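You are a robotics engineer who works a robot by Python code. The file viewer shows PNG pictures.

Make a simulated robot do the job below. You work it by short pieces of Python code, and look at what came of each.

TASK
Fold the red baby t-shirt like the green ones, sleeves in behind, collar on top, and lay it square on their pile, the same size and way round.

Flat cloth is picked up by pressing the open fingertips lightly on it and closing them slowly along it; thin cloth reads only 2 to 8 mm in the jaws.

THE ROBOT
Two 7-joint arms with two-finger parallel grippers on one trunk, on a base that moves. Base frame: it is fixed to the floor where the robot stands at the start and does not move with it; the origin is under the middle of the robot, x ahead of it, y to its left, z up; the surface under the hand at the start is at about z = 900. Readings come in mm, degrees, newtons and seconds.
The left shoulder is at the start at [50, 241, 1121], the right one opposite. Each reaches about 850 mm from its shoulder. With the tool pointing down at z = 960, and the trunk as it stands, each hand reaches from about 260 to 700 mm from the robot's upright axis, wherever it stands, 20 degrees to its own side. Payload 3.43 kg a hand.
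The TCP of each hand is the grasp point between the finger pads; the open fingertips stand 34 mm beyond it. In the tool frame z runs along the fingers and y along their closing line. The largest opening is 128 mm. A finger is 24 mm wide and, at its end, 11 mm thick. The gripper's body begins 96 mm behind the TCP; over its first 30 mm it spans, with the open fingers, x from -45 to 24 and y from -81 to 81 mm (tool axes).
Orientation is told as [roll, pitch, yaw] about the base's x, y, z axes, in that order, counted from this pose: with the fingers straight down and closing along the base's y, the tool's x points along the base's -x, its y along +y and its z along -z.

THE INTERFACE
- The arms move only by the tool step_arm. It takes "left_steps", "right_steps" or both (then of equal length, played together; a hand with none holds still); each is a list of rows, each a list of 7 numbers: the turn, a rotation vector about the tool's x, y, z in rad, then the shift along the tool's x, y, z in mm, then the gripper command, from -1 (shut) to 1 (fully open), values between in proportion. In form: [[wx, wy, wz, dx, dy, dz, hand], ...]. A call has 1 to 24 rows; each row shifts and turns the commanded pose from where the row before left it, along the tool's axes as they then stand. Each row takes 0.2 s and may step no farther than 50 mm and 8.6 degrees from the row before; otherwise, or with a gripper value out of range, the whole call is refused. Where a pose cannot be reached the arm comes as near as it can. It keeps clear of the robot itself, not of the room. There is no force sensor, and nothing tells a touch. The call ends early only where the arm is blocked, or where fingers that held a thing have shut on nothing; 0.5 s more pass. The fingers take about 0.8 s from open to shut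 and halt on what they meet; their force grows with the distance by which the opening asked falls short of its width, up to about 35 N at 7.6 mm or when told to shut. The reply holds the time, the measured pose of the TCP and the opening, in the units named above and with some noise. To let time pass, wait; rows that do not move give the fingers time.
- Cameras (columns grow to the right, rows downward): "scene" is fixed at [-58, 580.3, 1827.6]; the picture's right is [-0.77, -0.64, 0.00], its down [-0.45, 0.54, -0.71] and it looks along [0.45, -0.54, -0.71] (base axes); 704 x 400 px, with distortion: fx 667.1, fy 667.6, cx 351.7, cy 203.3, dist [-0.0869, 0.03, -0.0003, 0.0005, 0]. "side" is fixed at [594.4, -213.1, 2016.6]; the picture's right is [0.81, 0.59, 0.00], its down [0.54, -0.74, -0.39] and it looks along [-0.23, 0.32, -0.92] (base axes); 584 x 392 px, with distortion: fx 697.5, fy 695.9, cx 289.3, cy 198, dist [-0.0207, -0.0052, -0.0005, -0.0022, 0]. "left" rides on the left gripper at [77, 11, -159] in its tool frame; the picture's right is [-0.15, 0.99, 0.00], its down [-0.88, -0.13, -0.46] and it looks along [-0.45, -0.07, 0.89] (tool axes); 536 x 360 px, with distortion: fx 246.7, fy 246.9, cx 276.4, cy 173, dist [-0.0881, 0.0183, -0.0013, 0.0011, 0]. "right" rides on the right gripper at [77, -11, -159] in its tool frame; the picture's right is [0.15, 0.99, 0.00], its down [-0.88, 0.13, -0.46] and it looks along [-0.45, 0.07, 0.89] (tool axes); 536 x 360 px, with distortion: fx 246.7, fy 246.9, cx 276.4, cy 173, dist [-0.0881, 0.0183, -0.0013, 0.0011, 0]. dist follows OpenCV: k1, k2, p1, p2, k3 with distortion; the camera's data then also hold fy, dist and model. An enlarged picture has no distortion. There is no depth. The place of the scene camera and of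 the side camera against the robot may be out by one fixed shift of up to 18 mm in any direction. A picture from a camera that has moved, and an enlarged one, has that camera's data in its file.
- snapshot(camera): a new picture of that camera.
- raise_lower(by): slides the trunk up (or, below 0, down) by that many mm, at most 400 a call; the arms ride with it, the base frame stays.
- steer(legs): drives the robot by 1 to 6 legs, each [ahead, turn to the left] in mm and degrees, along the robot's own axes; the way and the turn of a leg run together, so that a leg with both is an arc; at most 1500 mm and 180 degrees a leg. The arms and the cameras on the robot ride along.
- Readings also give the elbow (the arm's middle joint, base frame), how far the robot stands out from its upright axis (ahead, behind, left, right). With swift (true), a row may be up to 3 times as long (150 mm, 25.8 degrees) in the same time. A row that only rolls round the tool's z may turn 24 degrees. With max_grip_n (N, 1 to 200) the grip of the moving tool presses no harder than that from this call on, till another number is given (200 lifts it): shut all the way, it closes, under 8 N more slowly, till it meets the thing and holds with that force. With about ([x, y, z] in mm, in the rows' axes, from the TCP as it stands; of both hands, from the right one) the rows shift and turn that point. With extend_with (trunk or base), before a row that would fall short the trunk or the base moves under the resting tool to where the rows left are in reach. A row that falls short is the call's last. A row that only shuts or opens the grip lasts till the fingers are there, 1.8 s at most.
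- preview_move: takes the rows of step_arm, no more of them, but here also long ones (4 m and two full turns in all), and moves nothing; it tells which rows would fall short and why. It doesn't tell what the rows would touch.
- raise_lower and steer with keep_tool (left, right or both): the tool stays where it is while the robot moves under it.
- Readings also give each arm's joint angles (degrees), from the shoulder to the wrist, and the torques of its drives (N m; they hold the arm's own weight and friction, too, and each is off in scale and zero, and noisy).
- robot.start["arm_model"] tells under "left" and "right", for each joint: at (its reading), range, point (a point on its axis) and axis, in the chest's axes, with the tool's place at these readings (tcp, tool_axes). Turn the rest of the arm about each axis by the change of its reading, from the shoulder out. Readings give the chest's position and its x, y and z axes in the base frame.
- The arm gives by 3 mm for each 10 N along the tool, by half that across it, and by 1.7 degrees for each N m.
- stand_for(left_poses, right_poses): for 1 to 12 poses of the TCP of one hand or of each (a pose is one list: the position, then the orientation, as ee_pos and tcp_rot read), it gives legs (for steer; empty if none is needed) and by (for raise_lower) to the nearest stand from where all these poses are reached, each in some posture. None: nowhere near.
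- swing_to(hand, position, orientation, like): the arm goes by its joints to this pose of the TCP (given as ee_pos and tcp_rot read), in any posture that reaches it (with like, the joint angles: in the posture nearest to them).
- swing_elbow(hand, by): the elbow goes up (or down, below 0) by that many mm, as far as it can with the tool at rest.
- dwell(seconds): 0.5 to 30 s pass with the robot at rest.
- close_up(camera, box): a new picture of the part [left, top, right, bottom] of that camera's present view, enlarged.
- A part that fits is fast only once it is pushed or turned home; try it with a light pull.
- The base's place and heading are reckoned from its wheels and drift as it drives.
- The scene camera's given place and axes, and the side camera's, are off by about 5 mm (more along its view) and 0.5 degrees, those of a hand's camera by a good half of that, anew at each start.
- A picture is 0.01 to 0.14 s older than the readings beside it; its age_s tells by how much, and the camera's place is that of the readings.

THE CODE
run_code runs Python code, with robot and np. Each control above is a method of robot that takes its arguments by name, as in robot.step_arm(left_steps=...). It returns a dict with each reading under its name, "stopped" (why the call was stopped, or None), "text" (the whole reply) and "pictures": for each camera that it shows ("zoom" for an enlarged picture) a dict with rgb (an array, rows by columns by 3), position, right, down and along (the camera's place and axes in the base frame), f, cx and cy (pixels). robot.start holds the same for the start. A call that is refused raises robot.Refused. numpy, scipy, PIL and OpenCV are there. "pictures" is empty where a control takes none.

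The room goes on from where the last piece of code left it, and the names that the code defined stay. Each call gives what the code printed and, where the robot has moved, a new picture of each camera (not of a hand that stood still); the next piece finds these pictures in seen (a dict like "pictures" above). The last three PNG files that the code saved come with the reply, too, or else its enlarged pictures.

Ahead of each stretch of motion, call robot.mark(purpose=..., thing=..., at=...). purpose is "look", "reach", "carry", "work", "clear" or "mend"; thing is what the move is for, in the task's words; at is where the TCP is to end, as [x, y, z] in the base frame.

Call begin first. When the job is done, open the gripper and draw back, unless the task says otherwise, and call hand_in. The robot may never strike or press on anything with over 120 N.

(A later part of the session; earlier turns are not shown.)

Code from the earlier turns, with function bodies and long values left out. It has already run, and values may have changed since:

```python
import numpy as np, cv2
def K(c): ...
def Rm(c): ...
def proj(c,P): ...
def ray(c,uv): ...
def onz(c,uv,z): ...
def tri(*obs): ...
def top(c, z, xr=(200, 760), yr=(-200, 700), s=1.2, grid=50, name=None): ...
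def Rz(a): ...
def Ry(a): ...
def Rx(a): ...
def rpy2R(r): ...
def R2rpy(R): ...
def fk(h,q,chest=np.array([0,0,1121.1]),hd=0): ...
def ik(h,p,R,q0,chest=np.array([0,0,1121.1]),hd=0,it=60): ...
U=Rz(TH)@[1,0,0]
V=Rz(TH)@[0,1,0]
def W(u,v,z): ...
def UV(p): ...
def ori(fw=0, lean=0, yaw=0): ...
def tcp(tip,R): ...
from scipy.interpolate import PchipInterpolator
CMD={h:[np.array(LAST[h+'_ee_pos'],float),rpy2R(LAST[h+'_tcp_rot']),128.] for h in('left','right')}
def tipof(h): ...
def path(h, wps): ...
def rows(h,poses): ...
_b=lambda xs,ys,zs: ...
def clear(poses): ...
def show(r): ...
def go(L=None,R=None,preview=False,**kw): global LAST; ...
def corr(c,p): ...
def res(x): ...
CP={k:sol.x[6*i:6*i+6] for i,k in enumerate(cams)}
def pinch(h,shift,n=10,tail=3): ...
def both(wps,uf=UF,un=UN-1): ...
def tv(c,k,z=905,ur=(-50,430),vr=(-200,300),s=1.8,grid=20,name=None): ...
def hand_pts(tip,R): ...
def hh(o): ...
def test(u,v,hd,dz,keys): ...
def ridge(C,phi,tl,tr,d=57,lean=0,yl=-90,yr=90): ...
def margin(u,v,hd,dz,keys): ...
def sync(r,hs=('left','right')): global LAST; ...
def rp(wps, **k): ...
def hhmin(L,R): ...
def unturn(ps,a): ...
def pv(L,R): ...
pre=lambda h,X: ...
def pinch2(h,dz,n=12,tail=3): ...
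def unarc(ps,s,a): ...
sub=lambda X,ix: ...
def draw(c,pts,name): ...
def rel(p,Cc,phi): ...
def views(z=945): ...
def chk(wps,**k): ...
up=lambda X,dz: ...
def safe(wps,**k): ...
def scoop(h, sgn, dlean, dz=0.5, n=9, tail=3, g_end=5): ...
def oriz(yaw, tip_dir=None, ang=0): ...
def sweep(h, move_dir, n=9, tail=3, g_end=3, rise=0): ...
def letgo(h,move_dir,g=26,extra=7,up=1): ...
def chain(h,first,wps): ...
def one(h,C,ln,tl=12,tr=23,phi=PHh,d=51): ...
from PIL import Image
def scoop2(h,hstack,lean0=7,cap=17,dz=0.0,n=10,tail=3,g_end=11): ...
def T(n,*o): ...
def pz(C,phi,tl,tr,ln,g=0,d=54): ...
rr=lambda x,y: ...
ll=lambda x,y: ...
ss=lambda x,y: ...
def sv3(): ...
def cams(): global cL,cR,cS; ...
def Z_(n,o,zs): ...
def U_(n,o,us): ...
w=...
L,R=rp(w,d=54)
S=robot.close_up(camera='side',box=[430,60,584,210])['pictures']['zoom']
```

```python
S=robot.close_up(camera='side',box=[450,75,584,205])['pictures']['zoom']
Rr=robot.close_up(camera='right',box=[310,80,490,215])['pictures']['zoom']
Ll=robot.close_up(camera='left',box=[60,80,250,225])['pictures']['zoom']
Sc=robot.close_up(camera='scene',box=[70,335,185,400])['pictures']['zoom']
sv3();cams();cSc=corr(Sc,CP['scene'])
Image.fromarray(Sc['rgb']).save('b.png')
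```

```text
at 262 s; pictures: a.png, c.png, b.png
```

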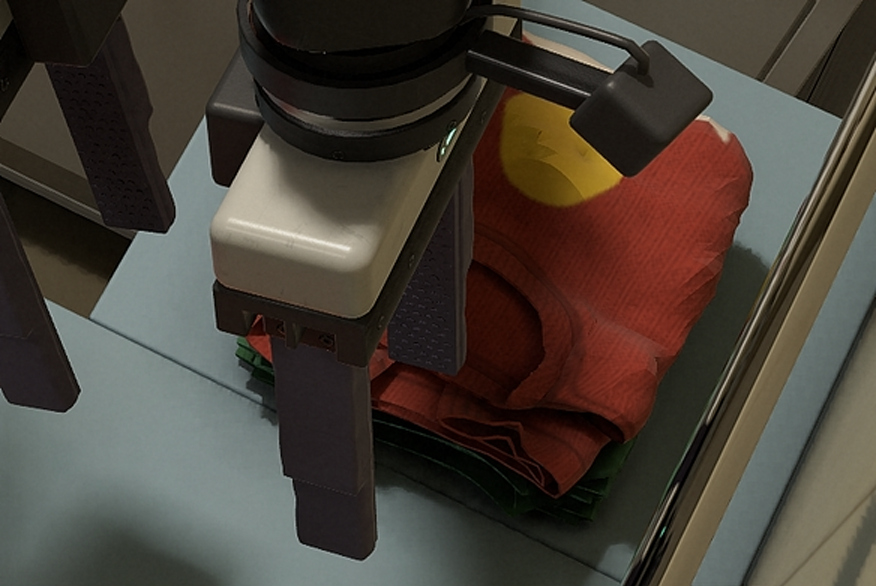

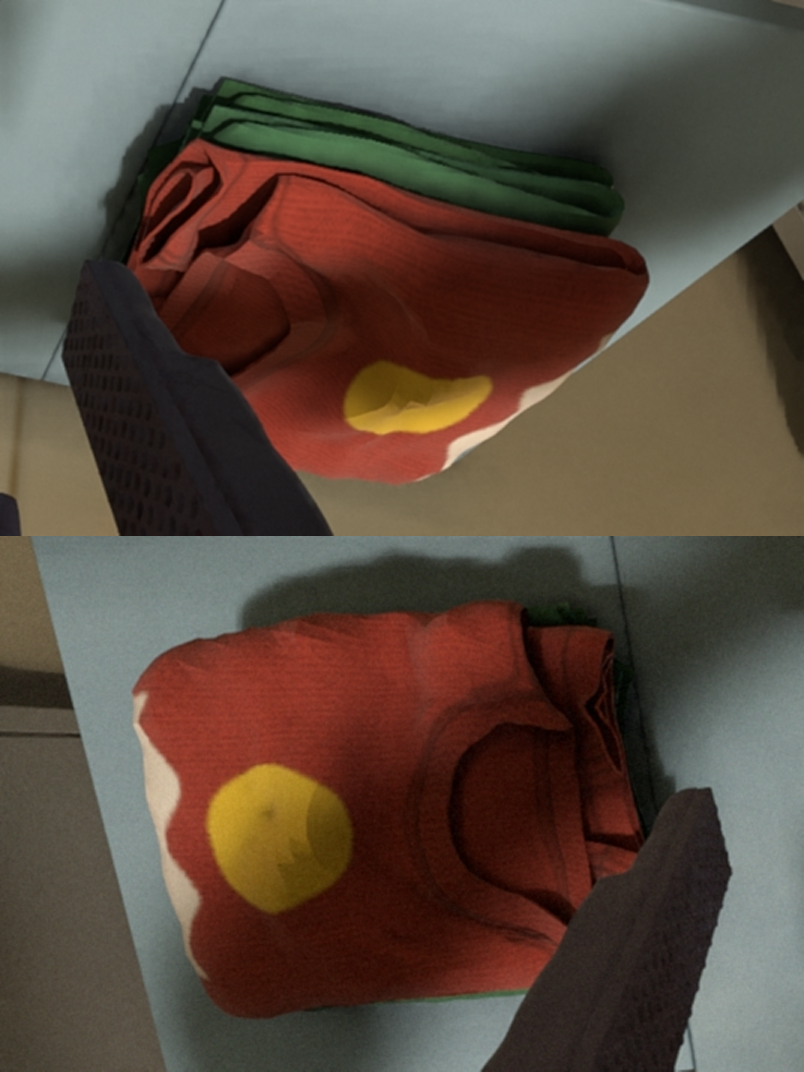

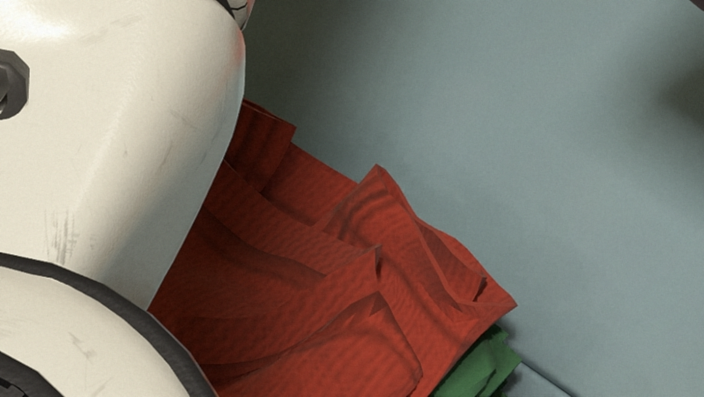

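```python
sc=lambda x,y:(cSc,(x,y))
T('collar far tip',ss(505,407),ll(572,728))
T('shoulder far',ss(628,441),ll(522,603))
T('hem far',ss(560,496),ll(612,632))
T('collar near tip',rr(203,253),sc(378,292))
T('collar near tip b',rr(203,253),sc(380,246))
T('shoulder near',rr(280,174),sc(420,385))
T('hem near',rr(196,139),sc(517,306))
T('yolk -v edge',ss(570,207),ll(353,830))
T('yolk -v edge R',ss(545,205),rr(345,405))
T('yolk near tip',rr(492,380),ll(277,913))
T('yolk far tip',ss(622,178),ll(270,765))
T('white far tip',ss(729,140),ll(147,694))
T('neck front',rr(287,330),ll(452,830))
T('neck front',ss(510,280),ll(455,790))
T('fold near',rr(648,275),ll(232,1015))
T('far edge mid',ss(715,280),ll(300,618))
T('green near fold',rr(624,205),ll(300,1008))
T('green near sh',rr(222,122),sc(500,330))
i1=tv(Ll,'left',z=957,ur=(180,380),vr=(230,470),s=3);i2=tv(Rr,'right',z=952,ur=(180,380),vr=(230,470),s=3)
Image.fromarray(np.hstack([i1,i2])).save('c.png')
```

```text
collar far tip [308.1 284.1  51. ] [1. 1.]
shoulder far [353.7 292.6  55.2] [1.8 1.8]
hem far [341.5 264.8  44.2] [1.7 1.7]
collar near tip [240.5 285.7  51.6] [4.9 4.9]
collar near tip b [238.6 281.3  60.4] [0.1 0.1]
shoulder near [212.1 298.4  42.9] [0.6 0.6]
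hem near [211.2 267.9  35.9] [1.2 1.2]
yolk -v edge [286.7 318.8 140.2] [5. 5.]
yolk -v edge R [284.9 356.   77.9] [1.6 1.6]
yolk near tip [255.1 394.9  76.1] [2.6 2.6]
yolk far tip [307.5 391.4  62.3] [1.2 1.2]
white far tip [332.6 400.4  99.6] [0.6 0.6]
neck front [277.  333.5  53.7] [1.2 1.2]
neck front [289.1 326.5  64. ] [2.3 2.3]
fold near [215.5 435.   49.9] [1. 1.]
far edge mid [354.  360.7  74.9] [2.1 2.1]
green near fold [208.7 428.   22.9] [0.2 0.2]
green near sh [208.7 274.9  32.1] [4.3 4.3]
at 262 s; pictures: c.png
```

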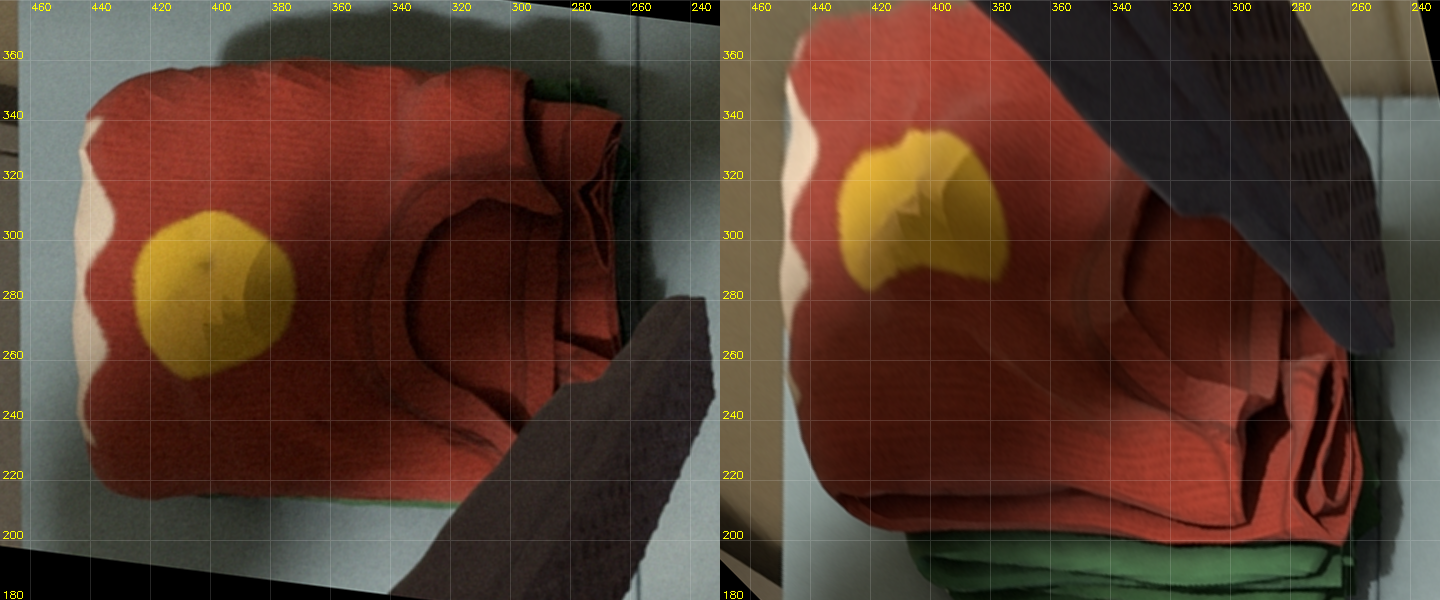

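```python
for n,p in (('sil1',(300,470)),('sil2',(400,484)),('sil3',(470,450)),('sil4',(560,385))): U_(n,rr(*p),(290,310,330,345))
for d in(36,40,46):
  for tl in(25,27,29,31):
    out=[]
    for tr in(tl+12,tl+15,tl+18):
        ps=[pz((283,v,z),-87.5,tl,tr,ln,g=g,d=d) for v,z,ln,g in((398,90,0,16),(398,65,0,16),(395,40,4,16),(350,40,5,110),(350,65,5,110),(350,90,3,110))]
        L=[p[0] for p in ps];R=[p[1] for p in ps];out.append((tr,hhmin(L,R)))
    print(d,tl,clear(L),out)
d=40
for tl,tr in((29,45),):
  for ln in(5,0,-6):
    ps=[pz((283,v,z),-87.5,tl,tr,ln,g=g,d=d) for v,z,g in((300,120,16),(402,90,16),(395,40,16),(350,40,110),(350,90,110))]
    L=[p[0] for p in ps];R=[p[1] for p in ps];print(ln,pv(L,R))
```

```text
sil1 [[290.0, 338.3, 109.4], [310.0, 349.9, 96.0], [330.0, 361.5, 82.6], [345.0, 370.2, 72.6]]
sil2 [[290.0, 378.0, 106.7], [310.0, 392.4, 93.1], [330.0, 406.9, 79.5], [345.0, 417.7, 69.3]]
sil3 [[290.0, 410.8, 84.2], [310.0, 427.5, 69.0], [330.0, 444.3, 53.8], [345.0, 456.8, 42.4]]
sil4 [[290.0, 460.3, 40.7], [310.0, 480.6, 22.4], [330.0, 500.9, 4.1], [345.0, 516.0, -9.6]]
36 25 (12, 84) [(37, 3), (40, 10), (43, 17)]
36 27 (19, 87) [(39, 2), (42, 9), (45, 15)]
36 29 (26, 86) [(41, 4), (44, 7), (47, 13)]
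36 31 (33, 86) [(43, 1), (46, 5), (49, 11)]
40 25 (8, 80) [(37, 10), (40, 16), (43, 23)]
40 27 (15, 83) [(39, 8), (42, 14), (45, 21)]
40 29 (22, 82) [(41, 6), (44, 12), (47, 19)]
40 31 (29, 82) [(43, 4), (46, 11), (49, 18)]
46 25 (2, 74) [(37, 19), (40, 26), (43, 33)]
46 27 (9, 77) [(39, 17), (42, 24), (45, 31)]
46 29 (16, 77) [(41, 16), (44, 23), (47, 30)]
46 31 (23, 76) [(43, 14), (46, 21), (49, 28)]
5 every row is in reach
0 every row is in reach
-6 every row is in reach
at 262 s; pictures: scene, side
```

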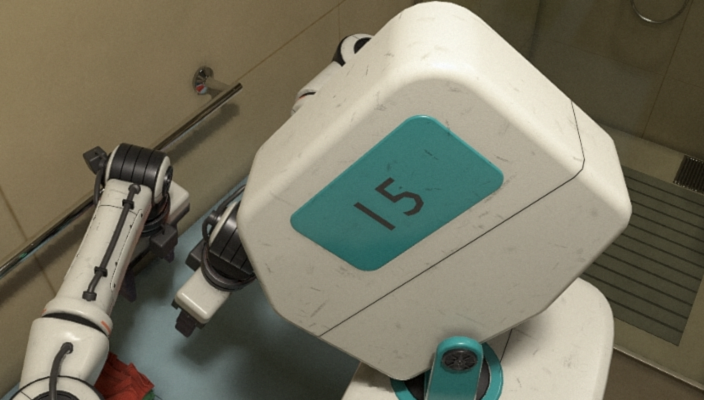

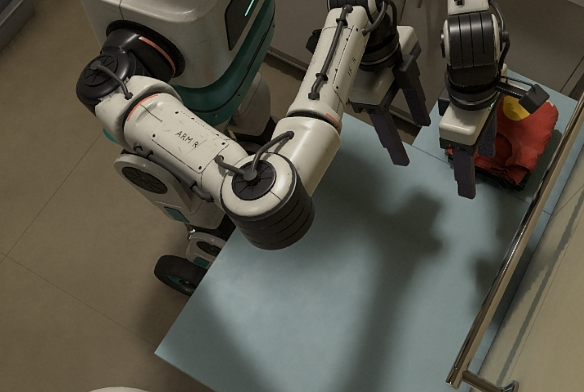

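```python
def rp2(wps):
    # (row,C,phi,tl,tr,opening,lean,d)
    T_=[w[0] for w in wps];X=np.array([[*w[1],w[2],w[3],w[4],w[6],w[7]] for w in wps],float);G=[w[5] for w in wps]
    t=np.arange(1,T_[-1]+1);Xi=PchipInterpolator(T_,X)(t);Gi=np.interp(t,T_,G);o={'left':[],'right':[]}
    for x,g in zip(Xi,Gi):
        q=ridge(x[:3],x[3],x[4],x[5],lean=x[6],d=x[7])
        for h in o:o[h].append([tcp(*q[h]),q[h][1],float(g)])
    return o['left'],o['right']
w=[(0,(215,180,165),-89,18,28,70,4,54),(4,(245,270,155),-88.3,23,35,45,3,51),(8,(276,370,125),-87.7,29,43.5,20,2,46),(12,(284,410,93),-87.5,30.5,45.5,16,2,44)]
L,R=rp2(w);t=pv(L,R);print([clear([p])[0] for p in L],hhmin(L,R),t)
if t.startswith('every') and clear(L)[0]>=20:
    robot.mark(purpose='reach',thing='puffed top of the red t-shirt',at=list(np.round(L[-1][0],0)))
    r=go(L,R)
Rr=robot.close_up(camera='right',box=[90,50,370,240])['pictures']['zoom']
Ll=robot.close_up(camera='left',box=[190,80,470,270])['pictures']['zoom']
S=robot.close_up(camera='side',box=[450,75,584,205])['pictures']['zoom']
sv3();cams()
```

```text
[89, 85, 81, 76, 71, 67, 65, 63, 56, 50, 43, 37] 18 every row is in reach
left tip uvz [332.5 412.1  94.5] err [-0.5 -0.2  0.1] rot err [0.2 0.2 0. ] w 17.5 q [102.0, 30.0, -102.0, 89.0, 75.0, -65.0, -120.0] tq [10.47, -0.71, 5.39, -0.66, -0.52, 0.37, -0.06]
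right tip uvz [247.3 410.2  96. ] err [-0.   1.7 -0. ] rot err [ 0.   0.1 -0.1] w 16.0 q [102.0, -16.0, -106.0, 78.0, 61.0, -84.0, 103.0] tq [14.07, 2.23, 5.8, -2.21, -0.76, -0.01, -0.02]
t 265.4 stopped None chest [10.0, 276.3, 1207.8] base [7.7, 276.9, 14.6]
at 265 s; pictures: scene, right, left, side, a.png, c.png
```

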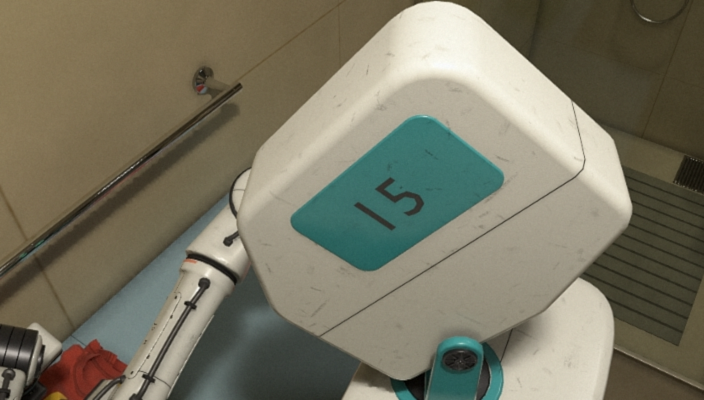

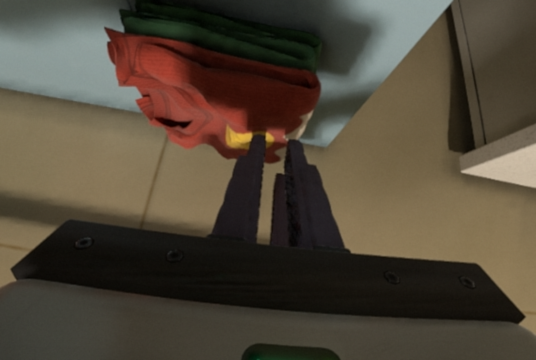

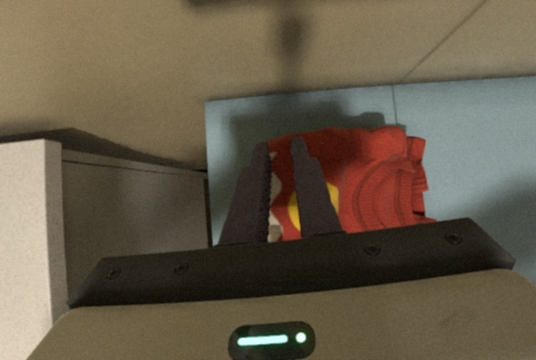

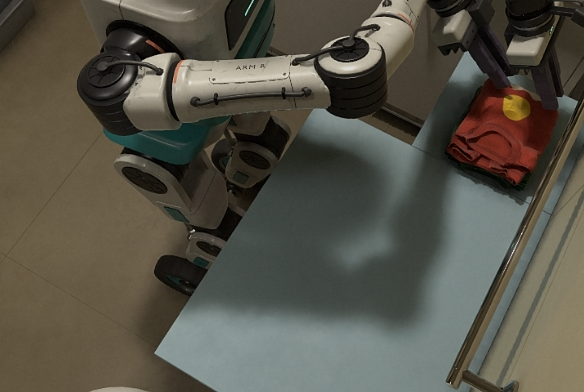

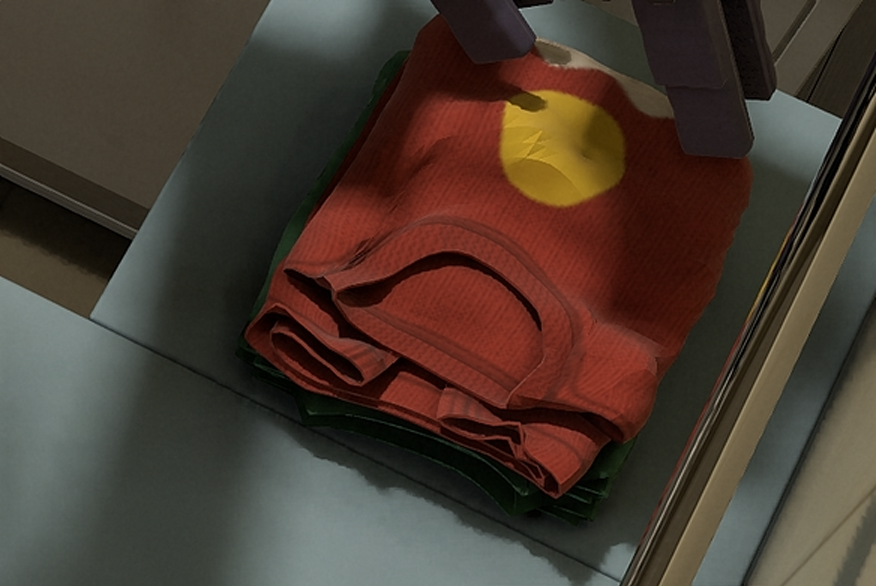

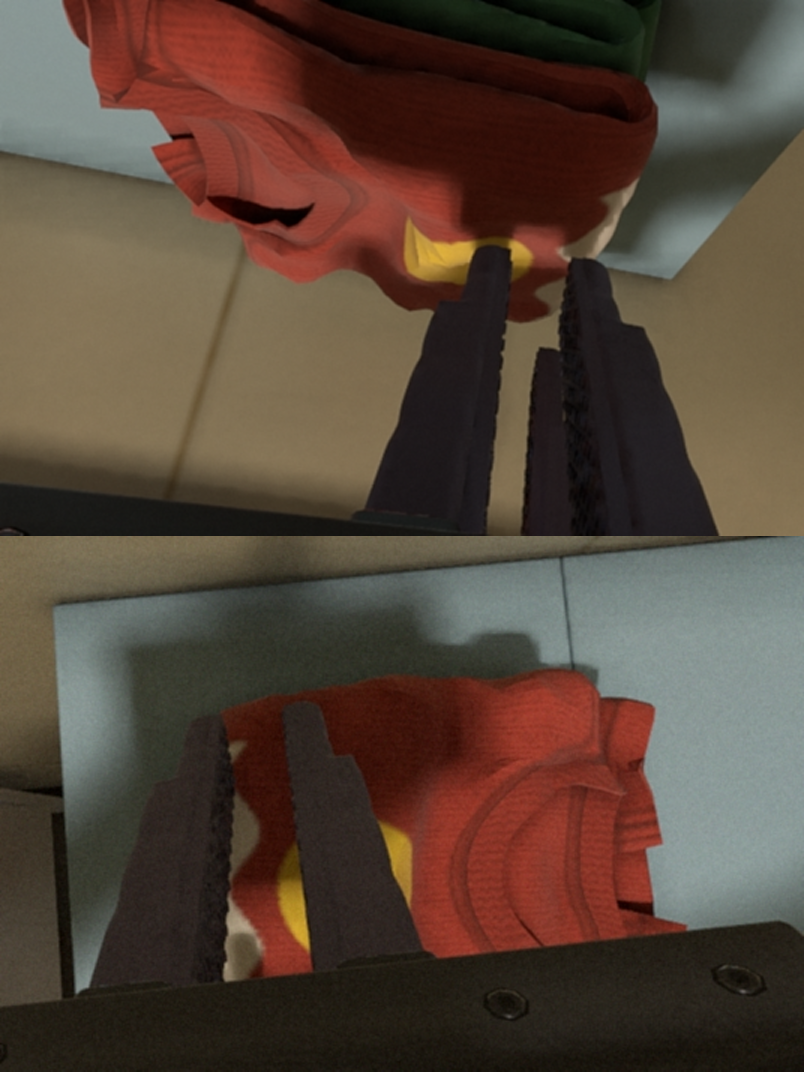

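```python
w=[(0,(284,410,93),-87.5,30.5,45.5,16,2,44),(2,(284,408.5,78),-87.5,30.5,45.5,16,3,44),(5,(284,399,57),-87.5,30.5,45.5,16,5,44),(8,(284,392,43),-87.5,30.5,45.5,16,6,44),(9,(284,391.5,39),-87.5,30.5,45.5,16,6,44)]
L,R=rp2(w);t=pv(L,R);print([clear([p])[0] for p in L],hhmin(L,R),t)
if t.startswith('every') and clear(L)[0]>=20:
    robot.mark(purpose='work',thing='smooth the top of the red t-shirt flat',at=list(np.round(tcp(*ridge((284,346,41),-87.5,30.5,45.5,d=44,lean=4)['left']),0)))
    r=go(L,R)
Rr=robot.close_up(camera='right',box=[70,40,370,240])['pictures']['zoom']
Ll=robot.close_up(camera='left',box=[210,80,510,280])['pictures']['zoom']
S=robot.close_up(camera='side',box=[450,75,584,205])['pictures']['zoom']
sv3();cams()
```

```text
[32, 28, 25, 23, 23, 24, 25, 27, 29] 18 every row is in reach
left tip uvz [332.2 394.   40.9] err [-0.8  0.2  0.6] rot err [-0.1  0.1  0. ] w 16.4 q [96.0, 29.0, -104.0, 89.0, 71.0, -57.0, -116.0] tq [9.77, -1.27, 4.84, 0.14, -0.18, 0.28, -0.12]
right tip uvz [247.8 391.2  42.5] err [0.5 1.1 0.5] rot err [ 0.1  0.  -0.1] w 16.0 q [98.0, -16.0, -112.0, 78.0, 58.0, -83.0, 105.0] tq [12.76, 0.67, 4.84, -1.92, -0.26, -0.21, -0.08]
t 267.7 stopped None chest [9.8, 276.4, 1208.2] base [7.7, 277.0, 14.6]
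at 268 s; pictures: scene, right, left, side, a.png, c.png
```

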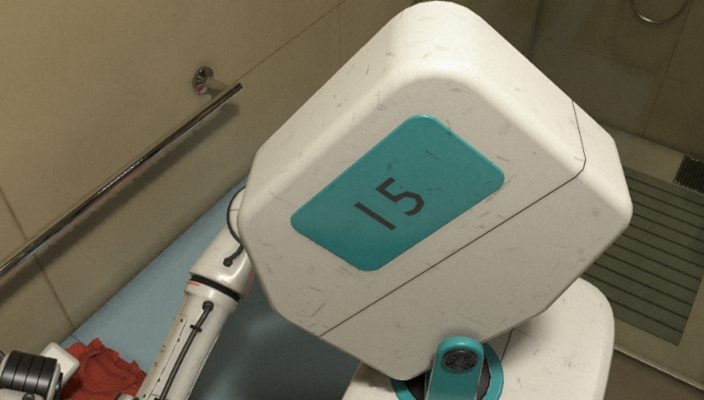

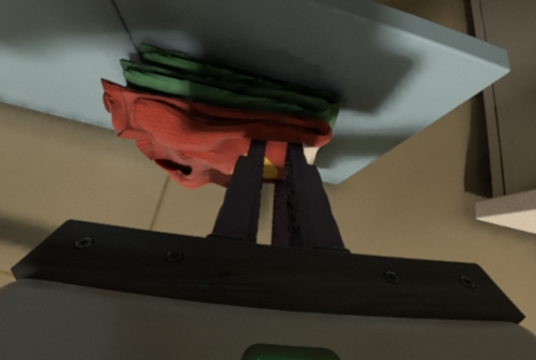

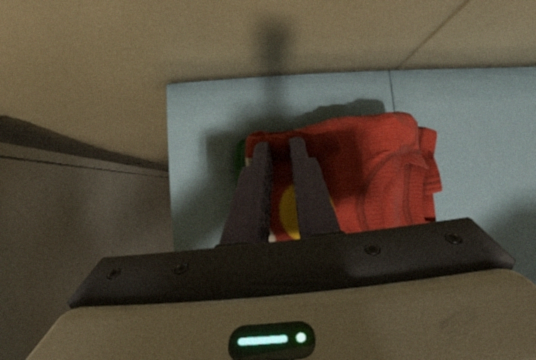

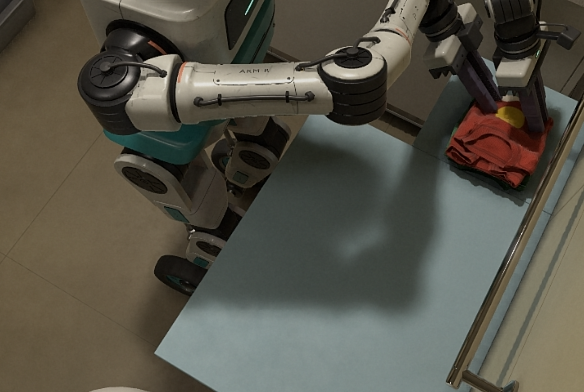

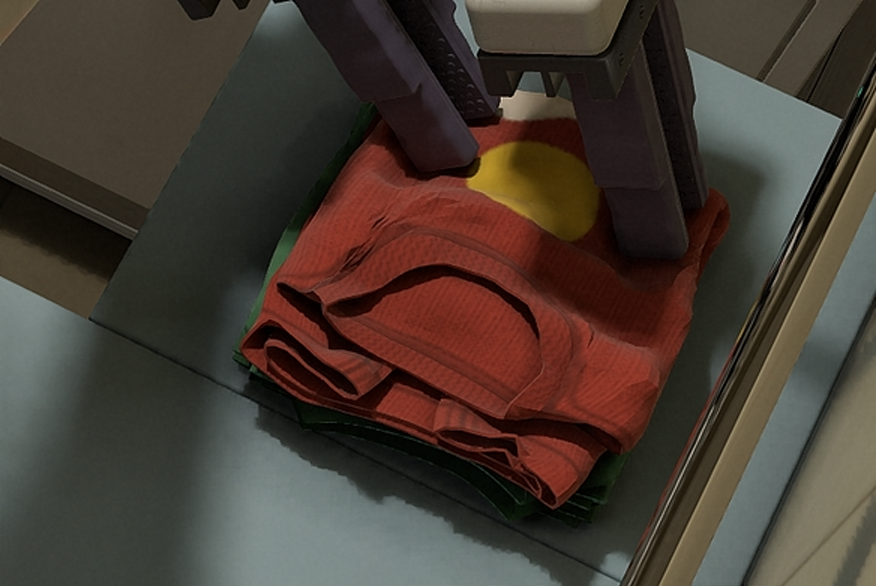

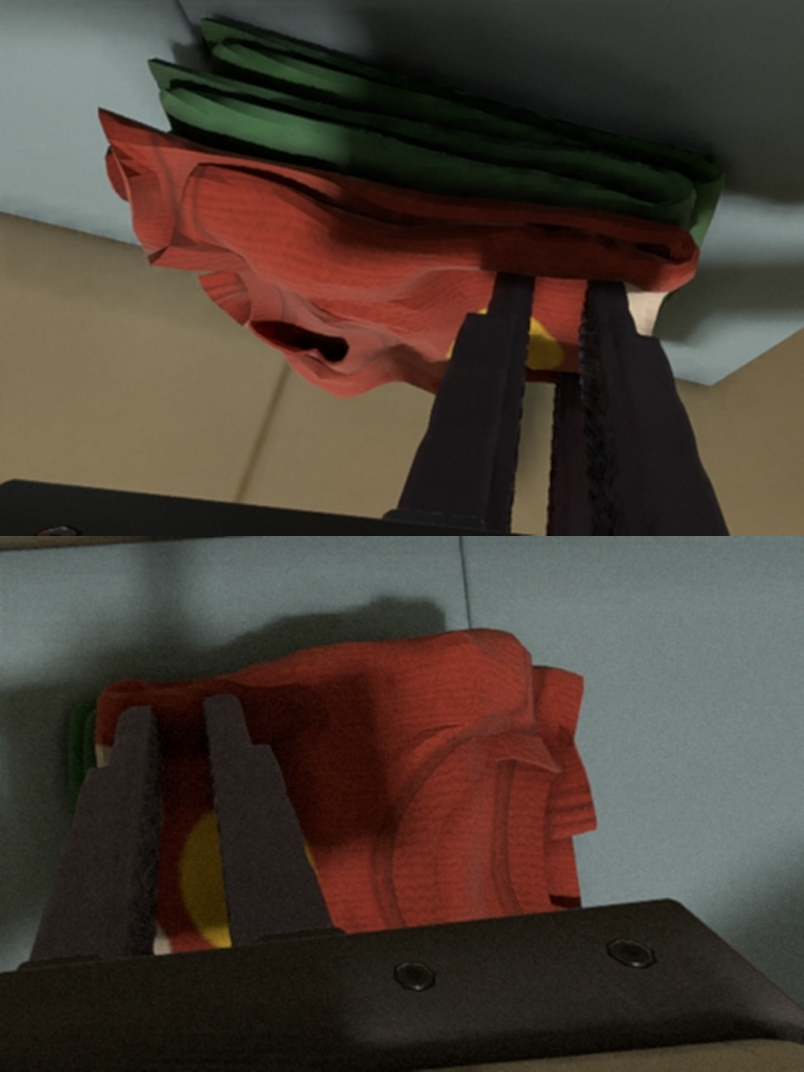

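```python
T('far fold corner',ss(720,192),ll(104,686))
U_('near fold R',rr(697,255),(211,215,219))
U_('green top near fold R',rr(695,200),(205,209,213))
U_('green low near fold R',rr(725,168),(205,209,213))
Z_('green far fold L',ll(70,730),(8,15,22));Z_('green far fold L b',ll(85,730),(8,15,22))
Z_('red fold L',ll(96,740),(30,36,42))
T('hem far',ss(556,507),ll(584,680))
T('hem near',ss(243,357),rr(98,108))
T('shoulder far',ss(624,456),ll(526,645))
T('shoulder near',ss(277,284),rr(200,167))
T('collar far',ss(503,419),ll(560,771))
T('collar far R',ss(503,419),rr(252,322))
T('collar near',ss(326,308),rr(180,235))
T('green top hem near',ss(233,350),rr(149,60))
for n,p in (('sil1',(345,396)),('sil2',(390,380)),('sil3',(435,393))): U_(n,rr(*p),(310,330,345))
```

```text
far fold corner [346.6 419.   43.2] [3.7 3.7]
near fold R [[211.0, 423.7, 32.3], [215.0, 424.9, 30.0], [219.0, 426.0, 27.6]]
green top near fold R [[205.0, 419.0, 19.0], [209.0, 420.0, 16.2], [213.0, 421.1, 13.3]]
green low near fold R [[205.0, 426.2, 5.8], [209.0, 427.5, 2.6], [213.0, 428.8, -0.5]]
green far fold L [[342.1, 437.4, 8.0], [340.9, 436.4, 15.0], [339.7, 435.4, 22.0]]
green far fold L b [[341.6, 431.4, 8.0], [340.4, 430.6, 15.0], [339.2, 429.8, 22.0]]
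red fold L [[333.9, 425.2, 30.0], [333.0, 424.6, 36.0], [332.1, 424.0, 42.0]]
hem far [339.9 257.2  47.7] [0.2 0.2]
hem near [211.1 259.9  37. ] [1.8 1.8]
shoulder far [351.6 282.6  58.7] [1.3 1.3]
shoulder near [209.8 290.   46.5] [1.3 1.3]
collar far [308.6 275.4  57. ] [0.5 0.5]
collar far R [307.8 274.5  57.8] [0.5 0.5]
collar near [230.2 281.6  59. ] [2.2 2.2]
green top hem near [206.  269.2  22.2] [1.6 1.6]
sil1 [[310.0, 317.9, 77.7], [330.0, 313.0, 74.2], [345.0, 309.3, 71.6]]
sil2 [[310.0, 333.1, 67.0], [330.0, 329.4, 62.7], [345.0, 326.6, 59.4]]
sil3 [[310.0, 352.2, 67.9], [330.0, 350.0, 63.6], [345.0, 348.3, 60.4]]
at 268 s; pictures: none, as the robot has not moved
```

```python
n=12
st=[]
for i in range(0,n+3):
    k=np.clip((i-1)/n,0,1)
    vp=399.5+6*np.clip(k/0.3,0,1); zp=37.6-2.6*np.clip(i/2,0,1)
    g=16+(117-16)*k; zs=40.4+5.6*np.clip(k/0.45,0,1)+1.0*k
    ln=min(11,np.degrees(np.arcsin((zs-zp)/(g+11))))
    cz=zp+(g+11)/2*np.sin(np.radians(ln)); cv=vp-g/2*np.cos(np.radians(ln))
    st.append(((284-(cv-391.5)*np.tan(np.radians(2.5))*0.5,cv,cz),ln,16+(117-16)*np.clip(i/n,0,1)))
L=[];R=[]
for C,ln,g in st[1:]:
    a,b=pz(C,-87.5,30.5,45.5,ln,g=g,d=44);L.append(a);R.append(b);print(np.round(C,1),round(ln,1),round(g))
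t=pv(L,R);print([clear([p])[0] for p in L],hhmin(L,R),t)
if t.startswith('every') and clear(L)[0]>=20: r=go(L,R)
Rr=robot.close_up(camera='right',box=[130,40,430,240])['pictures']['zoom']
Ll=robot.close_up(camera='left',box=[130,80,430,280])['pictures']['zoom']
S=robot.close_up(camera='side',box=[450,75,584,205])['pictures']['zoom']
sv3();cams()
```

```text
[284.  391.6  38.4] 8.7 24
[284.1 389.2  38.3] 10.6 33
[284.1 386.7  38.8] 10.0 41
[284.2 384.2  39.4] 9.7 50
[284.2 381.   39.9] 9.4 58
[284.3 376.8  40.5] 9.2 66
[284.4 372.6  40.8] 8.5 75
[284.5 368.4  40.8] 7.7 83
[284.6 364.2  40.8] 7.1 92
[284.7 359.9  40.9] 6.6 100
[284.8 355.7  40.9] 6.1 109
[284.9 351.5  41. ] 5.7 117
[285.  347.3  41. ] 5.4 117
[285.  347.3  41. ] 5.4 117
[30, 30, 29, 29, 29, 28, 28, 28, 28, 27, 27, 27, 27, 27] 18 every row is in reach
left tip uvz [333.7 349.9  42.7] err [-0.2  0.2  0.4] rot err [0.1 0.3 0.1] w 117.0 q [96.0, 22.0, -104.0, 87.0, 70.0, -60.0, -112.0] tq [10.24, -1.23, 4.98, -0.13, -0.26, 0.36, -0.04]
right tip uvz [248.1 346.8  44.4] err [-0.   0.8  0.5] rot err [-0.   0.1  0.2] w 117.2 q [88.0, -5.0, -101.0, 90.0, 44.0, -93.0, 101.0] tq [13.62, -0.36, 5.57, -1.13, -0.41, -0.25, -0.01]
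t 271.5 stopped None chest [9.9, 276.3, 1206.9] base [7.7, 277.0, 14.6]
at 272 s; pictures: scene, right, left, side, a.png, c.png
```

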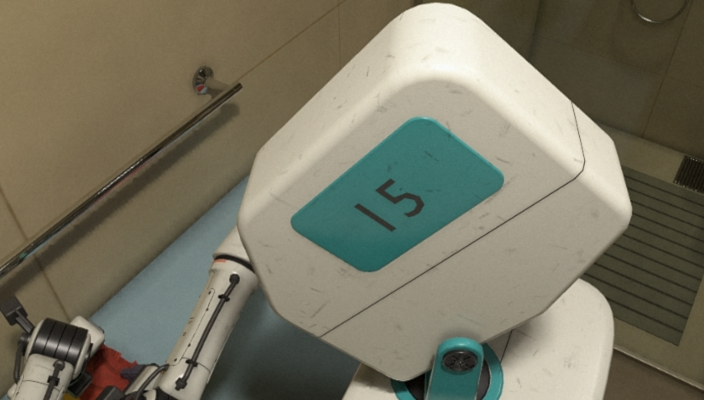

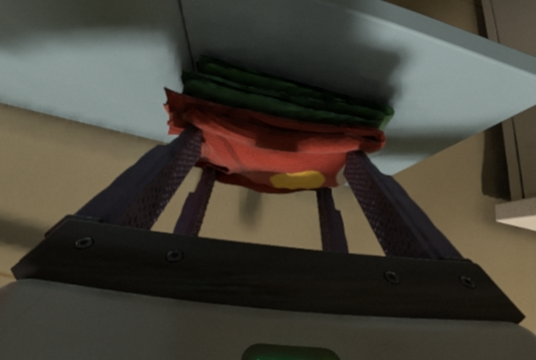

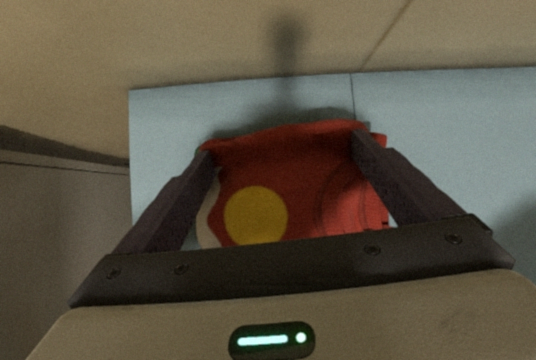

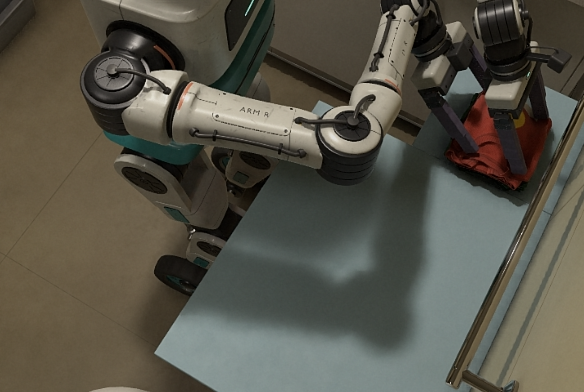

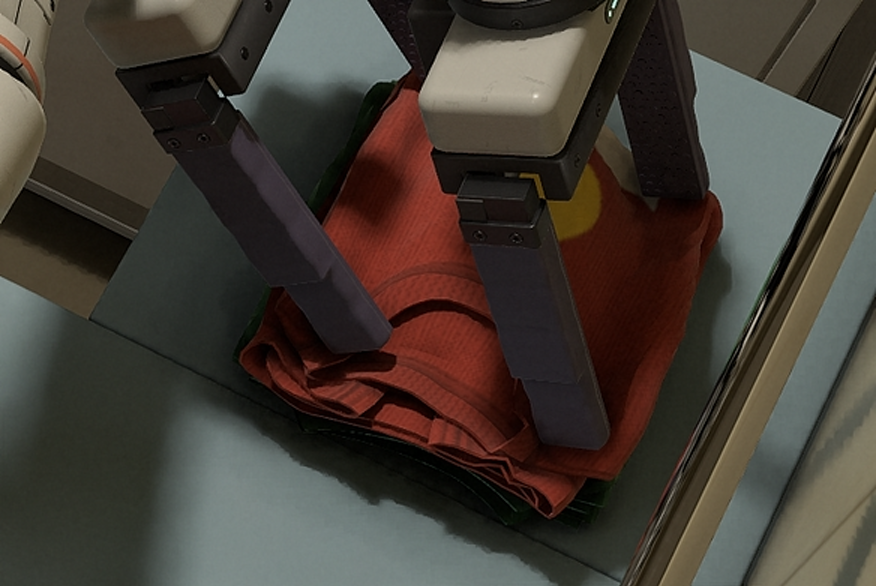

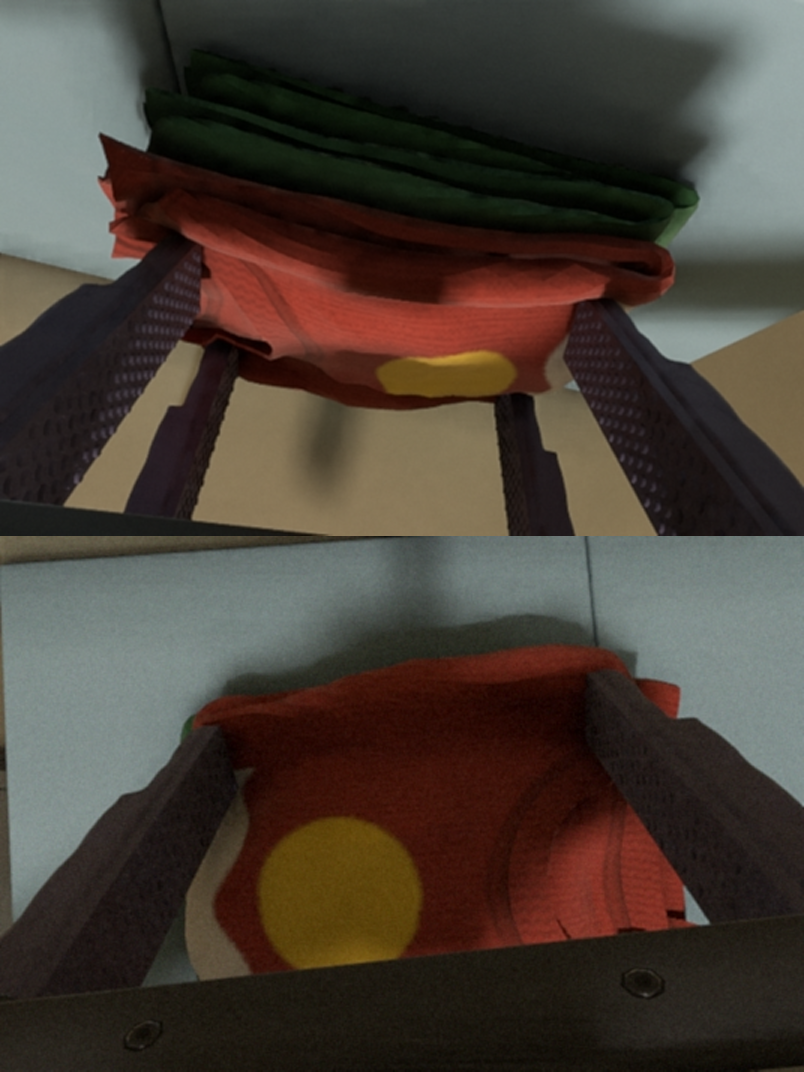

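```python
T('far fold corner',ss(714,192),ll(200,706))
U_('near fold R',rr(675,270),(211,215,219))
U_('green top near fold R',rr(672,215),(205,209,213))
U_('green low near fold R',rr(699,200),(205,209,213))
T('hem far',ss(549,518),ll(680,687))
T('hem near',ss(241,362),rr(99,133))
T('shoulder far',ss(616,481),ll(627,660))
U_('shoulder near',rr(165,200),(205,210,215))
T('green top hem near',ss(234,356),rr(146,89))
U_('green top hem near',rr(146,89),(203,206,209))
U_('green low hem near',rr(193,49),(200,203,206,209))
U_('green top sh near',rr(160,122),(203,206,209));U_('green low sh near',rr(198,78),(203,206,209))
Z_('red fold mid L',ll(185,900),(36,42,48))
Z_('green far fold L',ll(182,730),(8,15,22))
Z_('green collar far S',ss(510,526),(10,18,26));Z_('green collar near S',ss(300,432),(10,18,26))
for n,p in (('sil1',(300,392)),('sil2',(380,408)),('sil3',(470,403))): U_(n,rr(*p),(330,345,352))
```

```text
far fold corner [343.6 414.7  47.6] [3.2 3.2]
near fold R [[211.0, 421.4, 28.5], [215.0, 423.7, 26.0], [219.0, 426.0, 23.4]]
green top near fold R [[205.0, 415.9, 15.1], [209.0, 418.2, 12.1], [213.0, 420.5, 9.1]]
green low near fold R [[205.0, 423.9, 7.7], [209.0, 426.4, 4.5], [213.0, 428.9, 1.3]]
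hem far [341.4 255.6  41.2] [1.2 1.2]
hem near [211.5 259.4  33.6] [1.7 1.7]
shoulder far [353.  276.4  50.2] [2.1 2.1]
shoulder near [[205.0, 282.0, 50.0], [210.0, 280.2, 47.4], [215.0, 278.4, 44.9]]
green top hem near [207.4 268.2  19.6] [1.8 1.8]
green top hem near [[203.0, 268.5, 21.3], [206.0, 267.2, 19.2], [209.0, 265.8, 17.0]]
green low hem near [[200.0, 277.2, 7.8], [203.0, 276.0, 5.3], [206.0, 274.8, 2.8], [209.0, 273.6, 0.3]]
green top sh near [[203.0, 274.8, 29.9], [206.0, 273.6, 27.9], [209.0, 272.4, 25.9]]
green low sh near [[203.0, 279.9, 13.8], [206.0, 278.8, 11.5], [209.0, 277.6, 9.2]]
red fold mid L [[283.4, 427.8, 36.0], [284.0, 425.9, 42.0], [284.5, 423.9, 48.0]]
green far fold L [[346.3, 434.9, 8.0], [345.1, 432.6, 15.0], [343.8, 430.4, 22.0]]
green collar far S [[331.1, 262.2, 10.0], [330.5, 257.8, 18.0], [330.0, 253.4, 26.0]]
green collar near S [[244.5, 258.1, 10.0], [244.5, 253.7, 18.0], [244.6, 249.3, 26.0]]
sil1 [[330.0, 320.2, 60.6], [345.0, 319.5, 57.0], [352.0, 319.1, 55.4]]
sil2 [[330.0, 356.1, 59.4], [345.0, 357.4, 55.8], [352.0, 358.0, 54.1]]
sil3 [[330.0, 395.9, 47.6], [345.0, 399.4, 43.4], [352.0, 401.0, 41.4]]
at 272 s; pictures: none, as the robot has not moved
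```

```python
w=[(0,(285,347.3,41),-87.5,30.5,45.5,117,5.4,44),(2,(285,348,38.5),-87.5,30.5,45.5,117,3,44),(6,(284.7,355,38.5),-87.5,30.5,45.5,117,3,44)]
L,R=rp2(w);t=pv(L,R);print([clear([p])[0] for p in L],hhmin(L,R),t)
if t.startswith('every') and clear(L)[0]>=20:
    robot.mark(purpose='work',thing='square the red t-shirt on the pile',at=list(np.round(L[-1][0],0)))
    r=go(L,R)
Rr=robot.close_up(camera='right',box=[130,40,430,240])['pictures']['zoom']
Ll=robot.close_up(camera='left',box=[130,80,430,280])['pictures']['zoom']
S=robot.close_up(camera='side',box=[450,75,584,205])['pictures']['zoom']
sv3();cams()
```

```text
[28, 28, 28, 28, 28, 28] 18 every row is in reach
left tip uvz [333.1 357.1  40.2] err [-0.6 -0.2  0.4] rot err [-0.  0.  0.] w 117.0 q [96.0, 22.0, -104.0, 87.0, 69.0, -62.0, -112.0] tq [10.69, 0.08, 4.7, -0.73, -0.27, 0.13, -0.18]
right tip uvz [247.7 354.6  41.7] err [-0.4  1.   0.1] rot err [ 0.  -0.2  0.1] w 117.2 q [87.0, -5.0, -101.0, 90.0, 43.0, -92.0, 103.0] tq [12.38, -0.73, 5.93, -0.86, -0.56, 0.17, 0.0]
t 273.2 stopped None chest [9.9, 276.2, 1206.9] base [7.7, 276.9, 14.6]
at 273 s; pictures: scene, right, left, side, a.png, c.png
```

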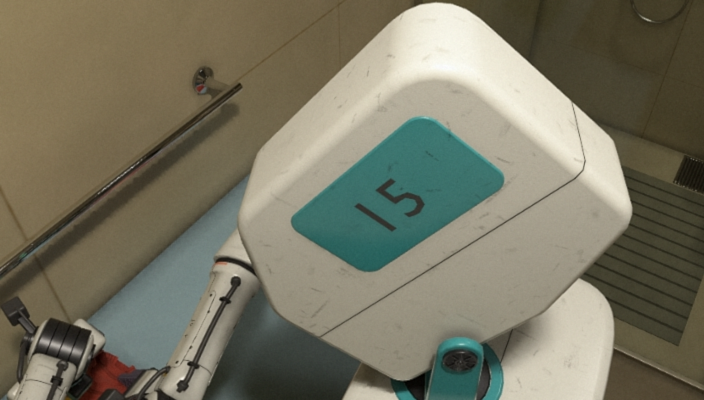

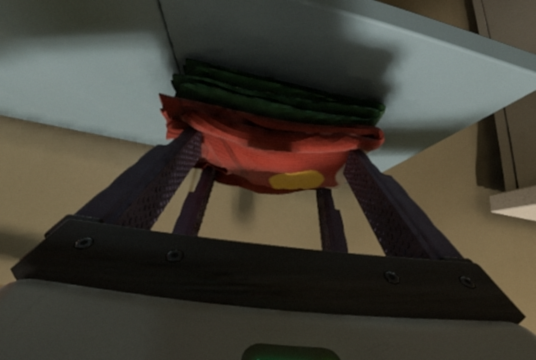

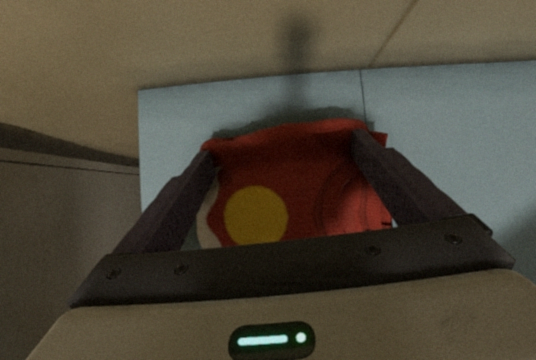

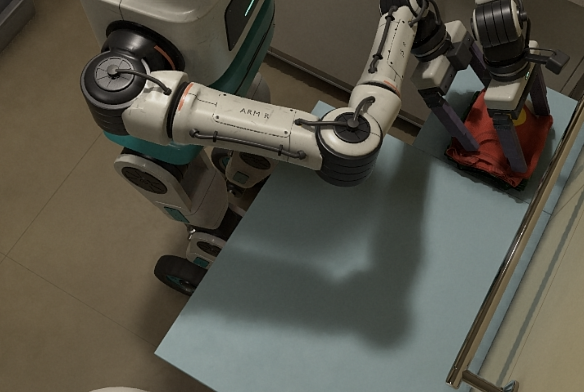

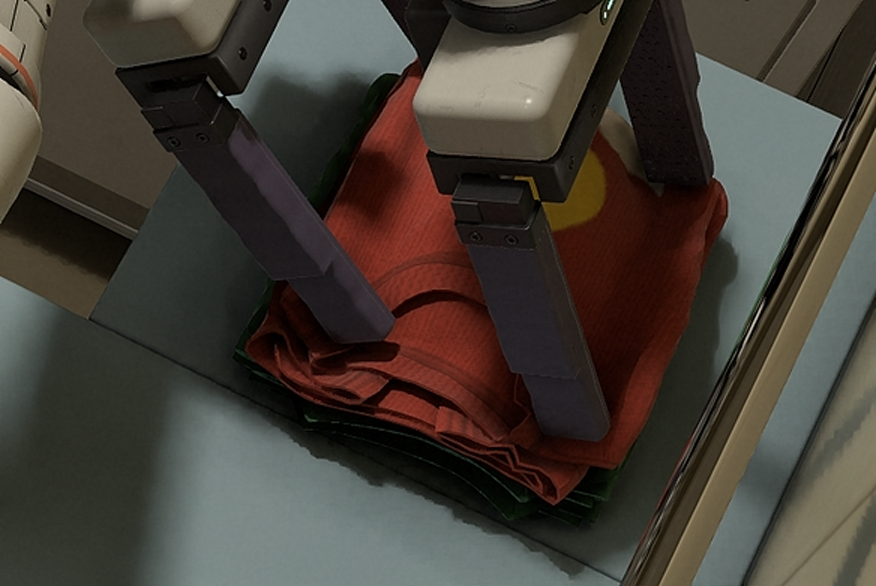

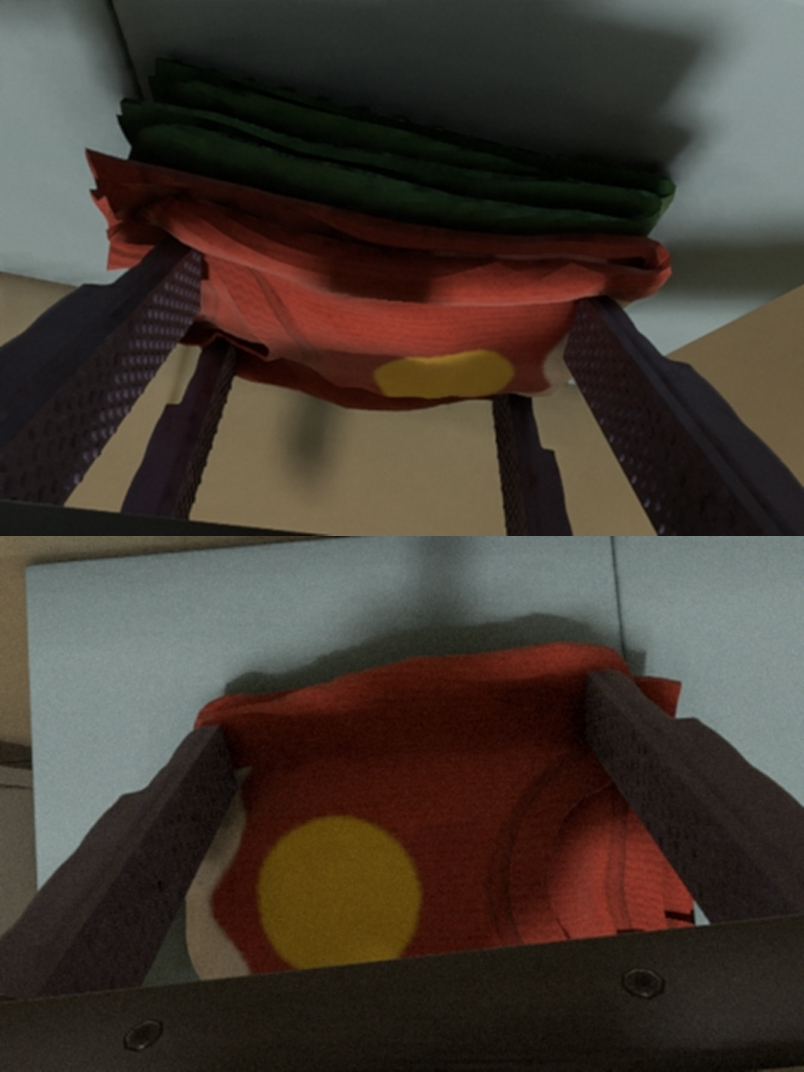

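```python
w=[(0,(284.7,355,38.5),-87.5,30.5,45.5,117,3,44),(3,(284,355,62),-87.5,30.5,45.5,117,3,44),(6,(276,345,105),-87.5,30,44.5,117,3,45),(11,(230,245,160),-88.5,22,33,117,5,51),(16,(180,150,175),-89.5,12,22,117,8,56)]
L,R=rp2(w);t=pv(L,R);print([clear([p])[0] for p in L],hhmin(L,R),t)
if t.startswith('every') and clear(L)[0]>=20:
    robot.mark(purpose='clear',thing='red t-shirt on the pile',at=list(np.round(L[-1][0],0)))
    r=go(L,R)
S=robot.close_up(camera='side',box=[440,70,584,210])['pictures']['zoom']
Rr=robot.close_up(camera='right',box=[320,70,520,220])['pictures']['zoom']
Ll=robot.close_up(camera='left',box=[20,60,230,220])['pictures']['zoom']
sv3();cams()
```

```text
[26, 23, 23, 27, 38, 49, 61, 72, 78, 84, 88, 93, 98, 103, 107, 106] 18 every row is in reach
left tip uvz [237.4 150.5 175. ] err [-0.8 -0.  -0.2] rot err [-0.2 -0.1  0.2] w 117.0 q [107.0, -6.0, -89.0, 66.0, 98.0, -84.0, -115.0] tq [10.02, 2.16, 4.33, -0.98, -0.28, 0.3, -0.08]
right tip uvz [127.8 150.8 175.8] err [-0.2  1.2  0.1] rot err [-0.1 -0.1  0.3] w 117.2 q [117.0, 28.0, -92.0, 123.0, 96.0, -98.0, 99.0] tq [10.58, -0.02, 5.04, -3.13, -0.25, -0.2, 0.0]
t 277.5 stopped None chest [10.0, 276.5, 1207.0] base [7.6, 277.0, 14.6]
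at 277 s; pictures: scene, right, left, side, a.png, c.png
```

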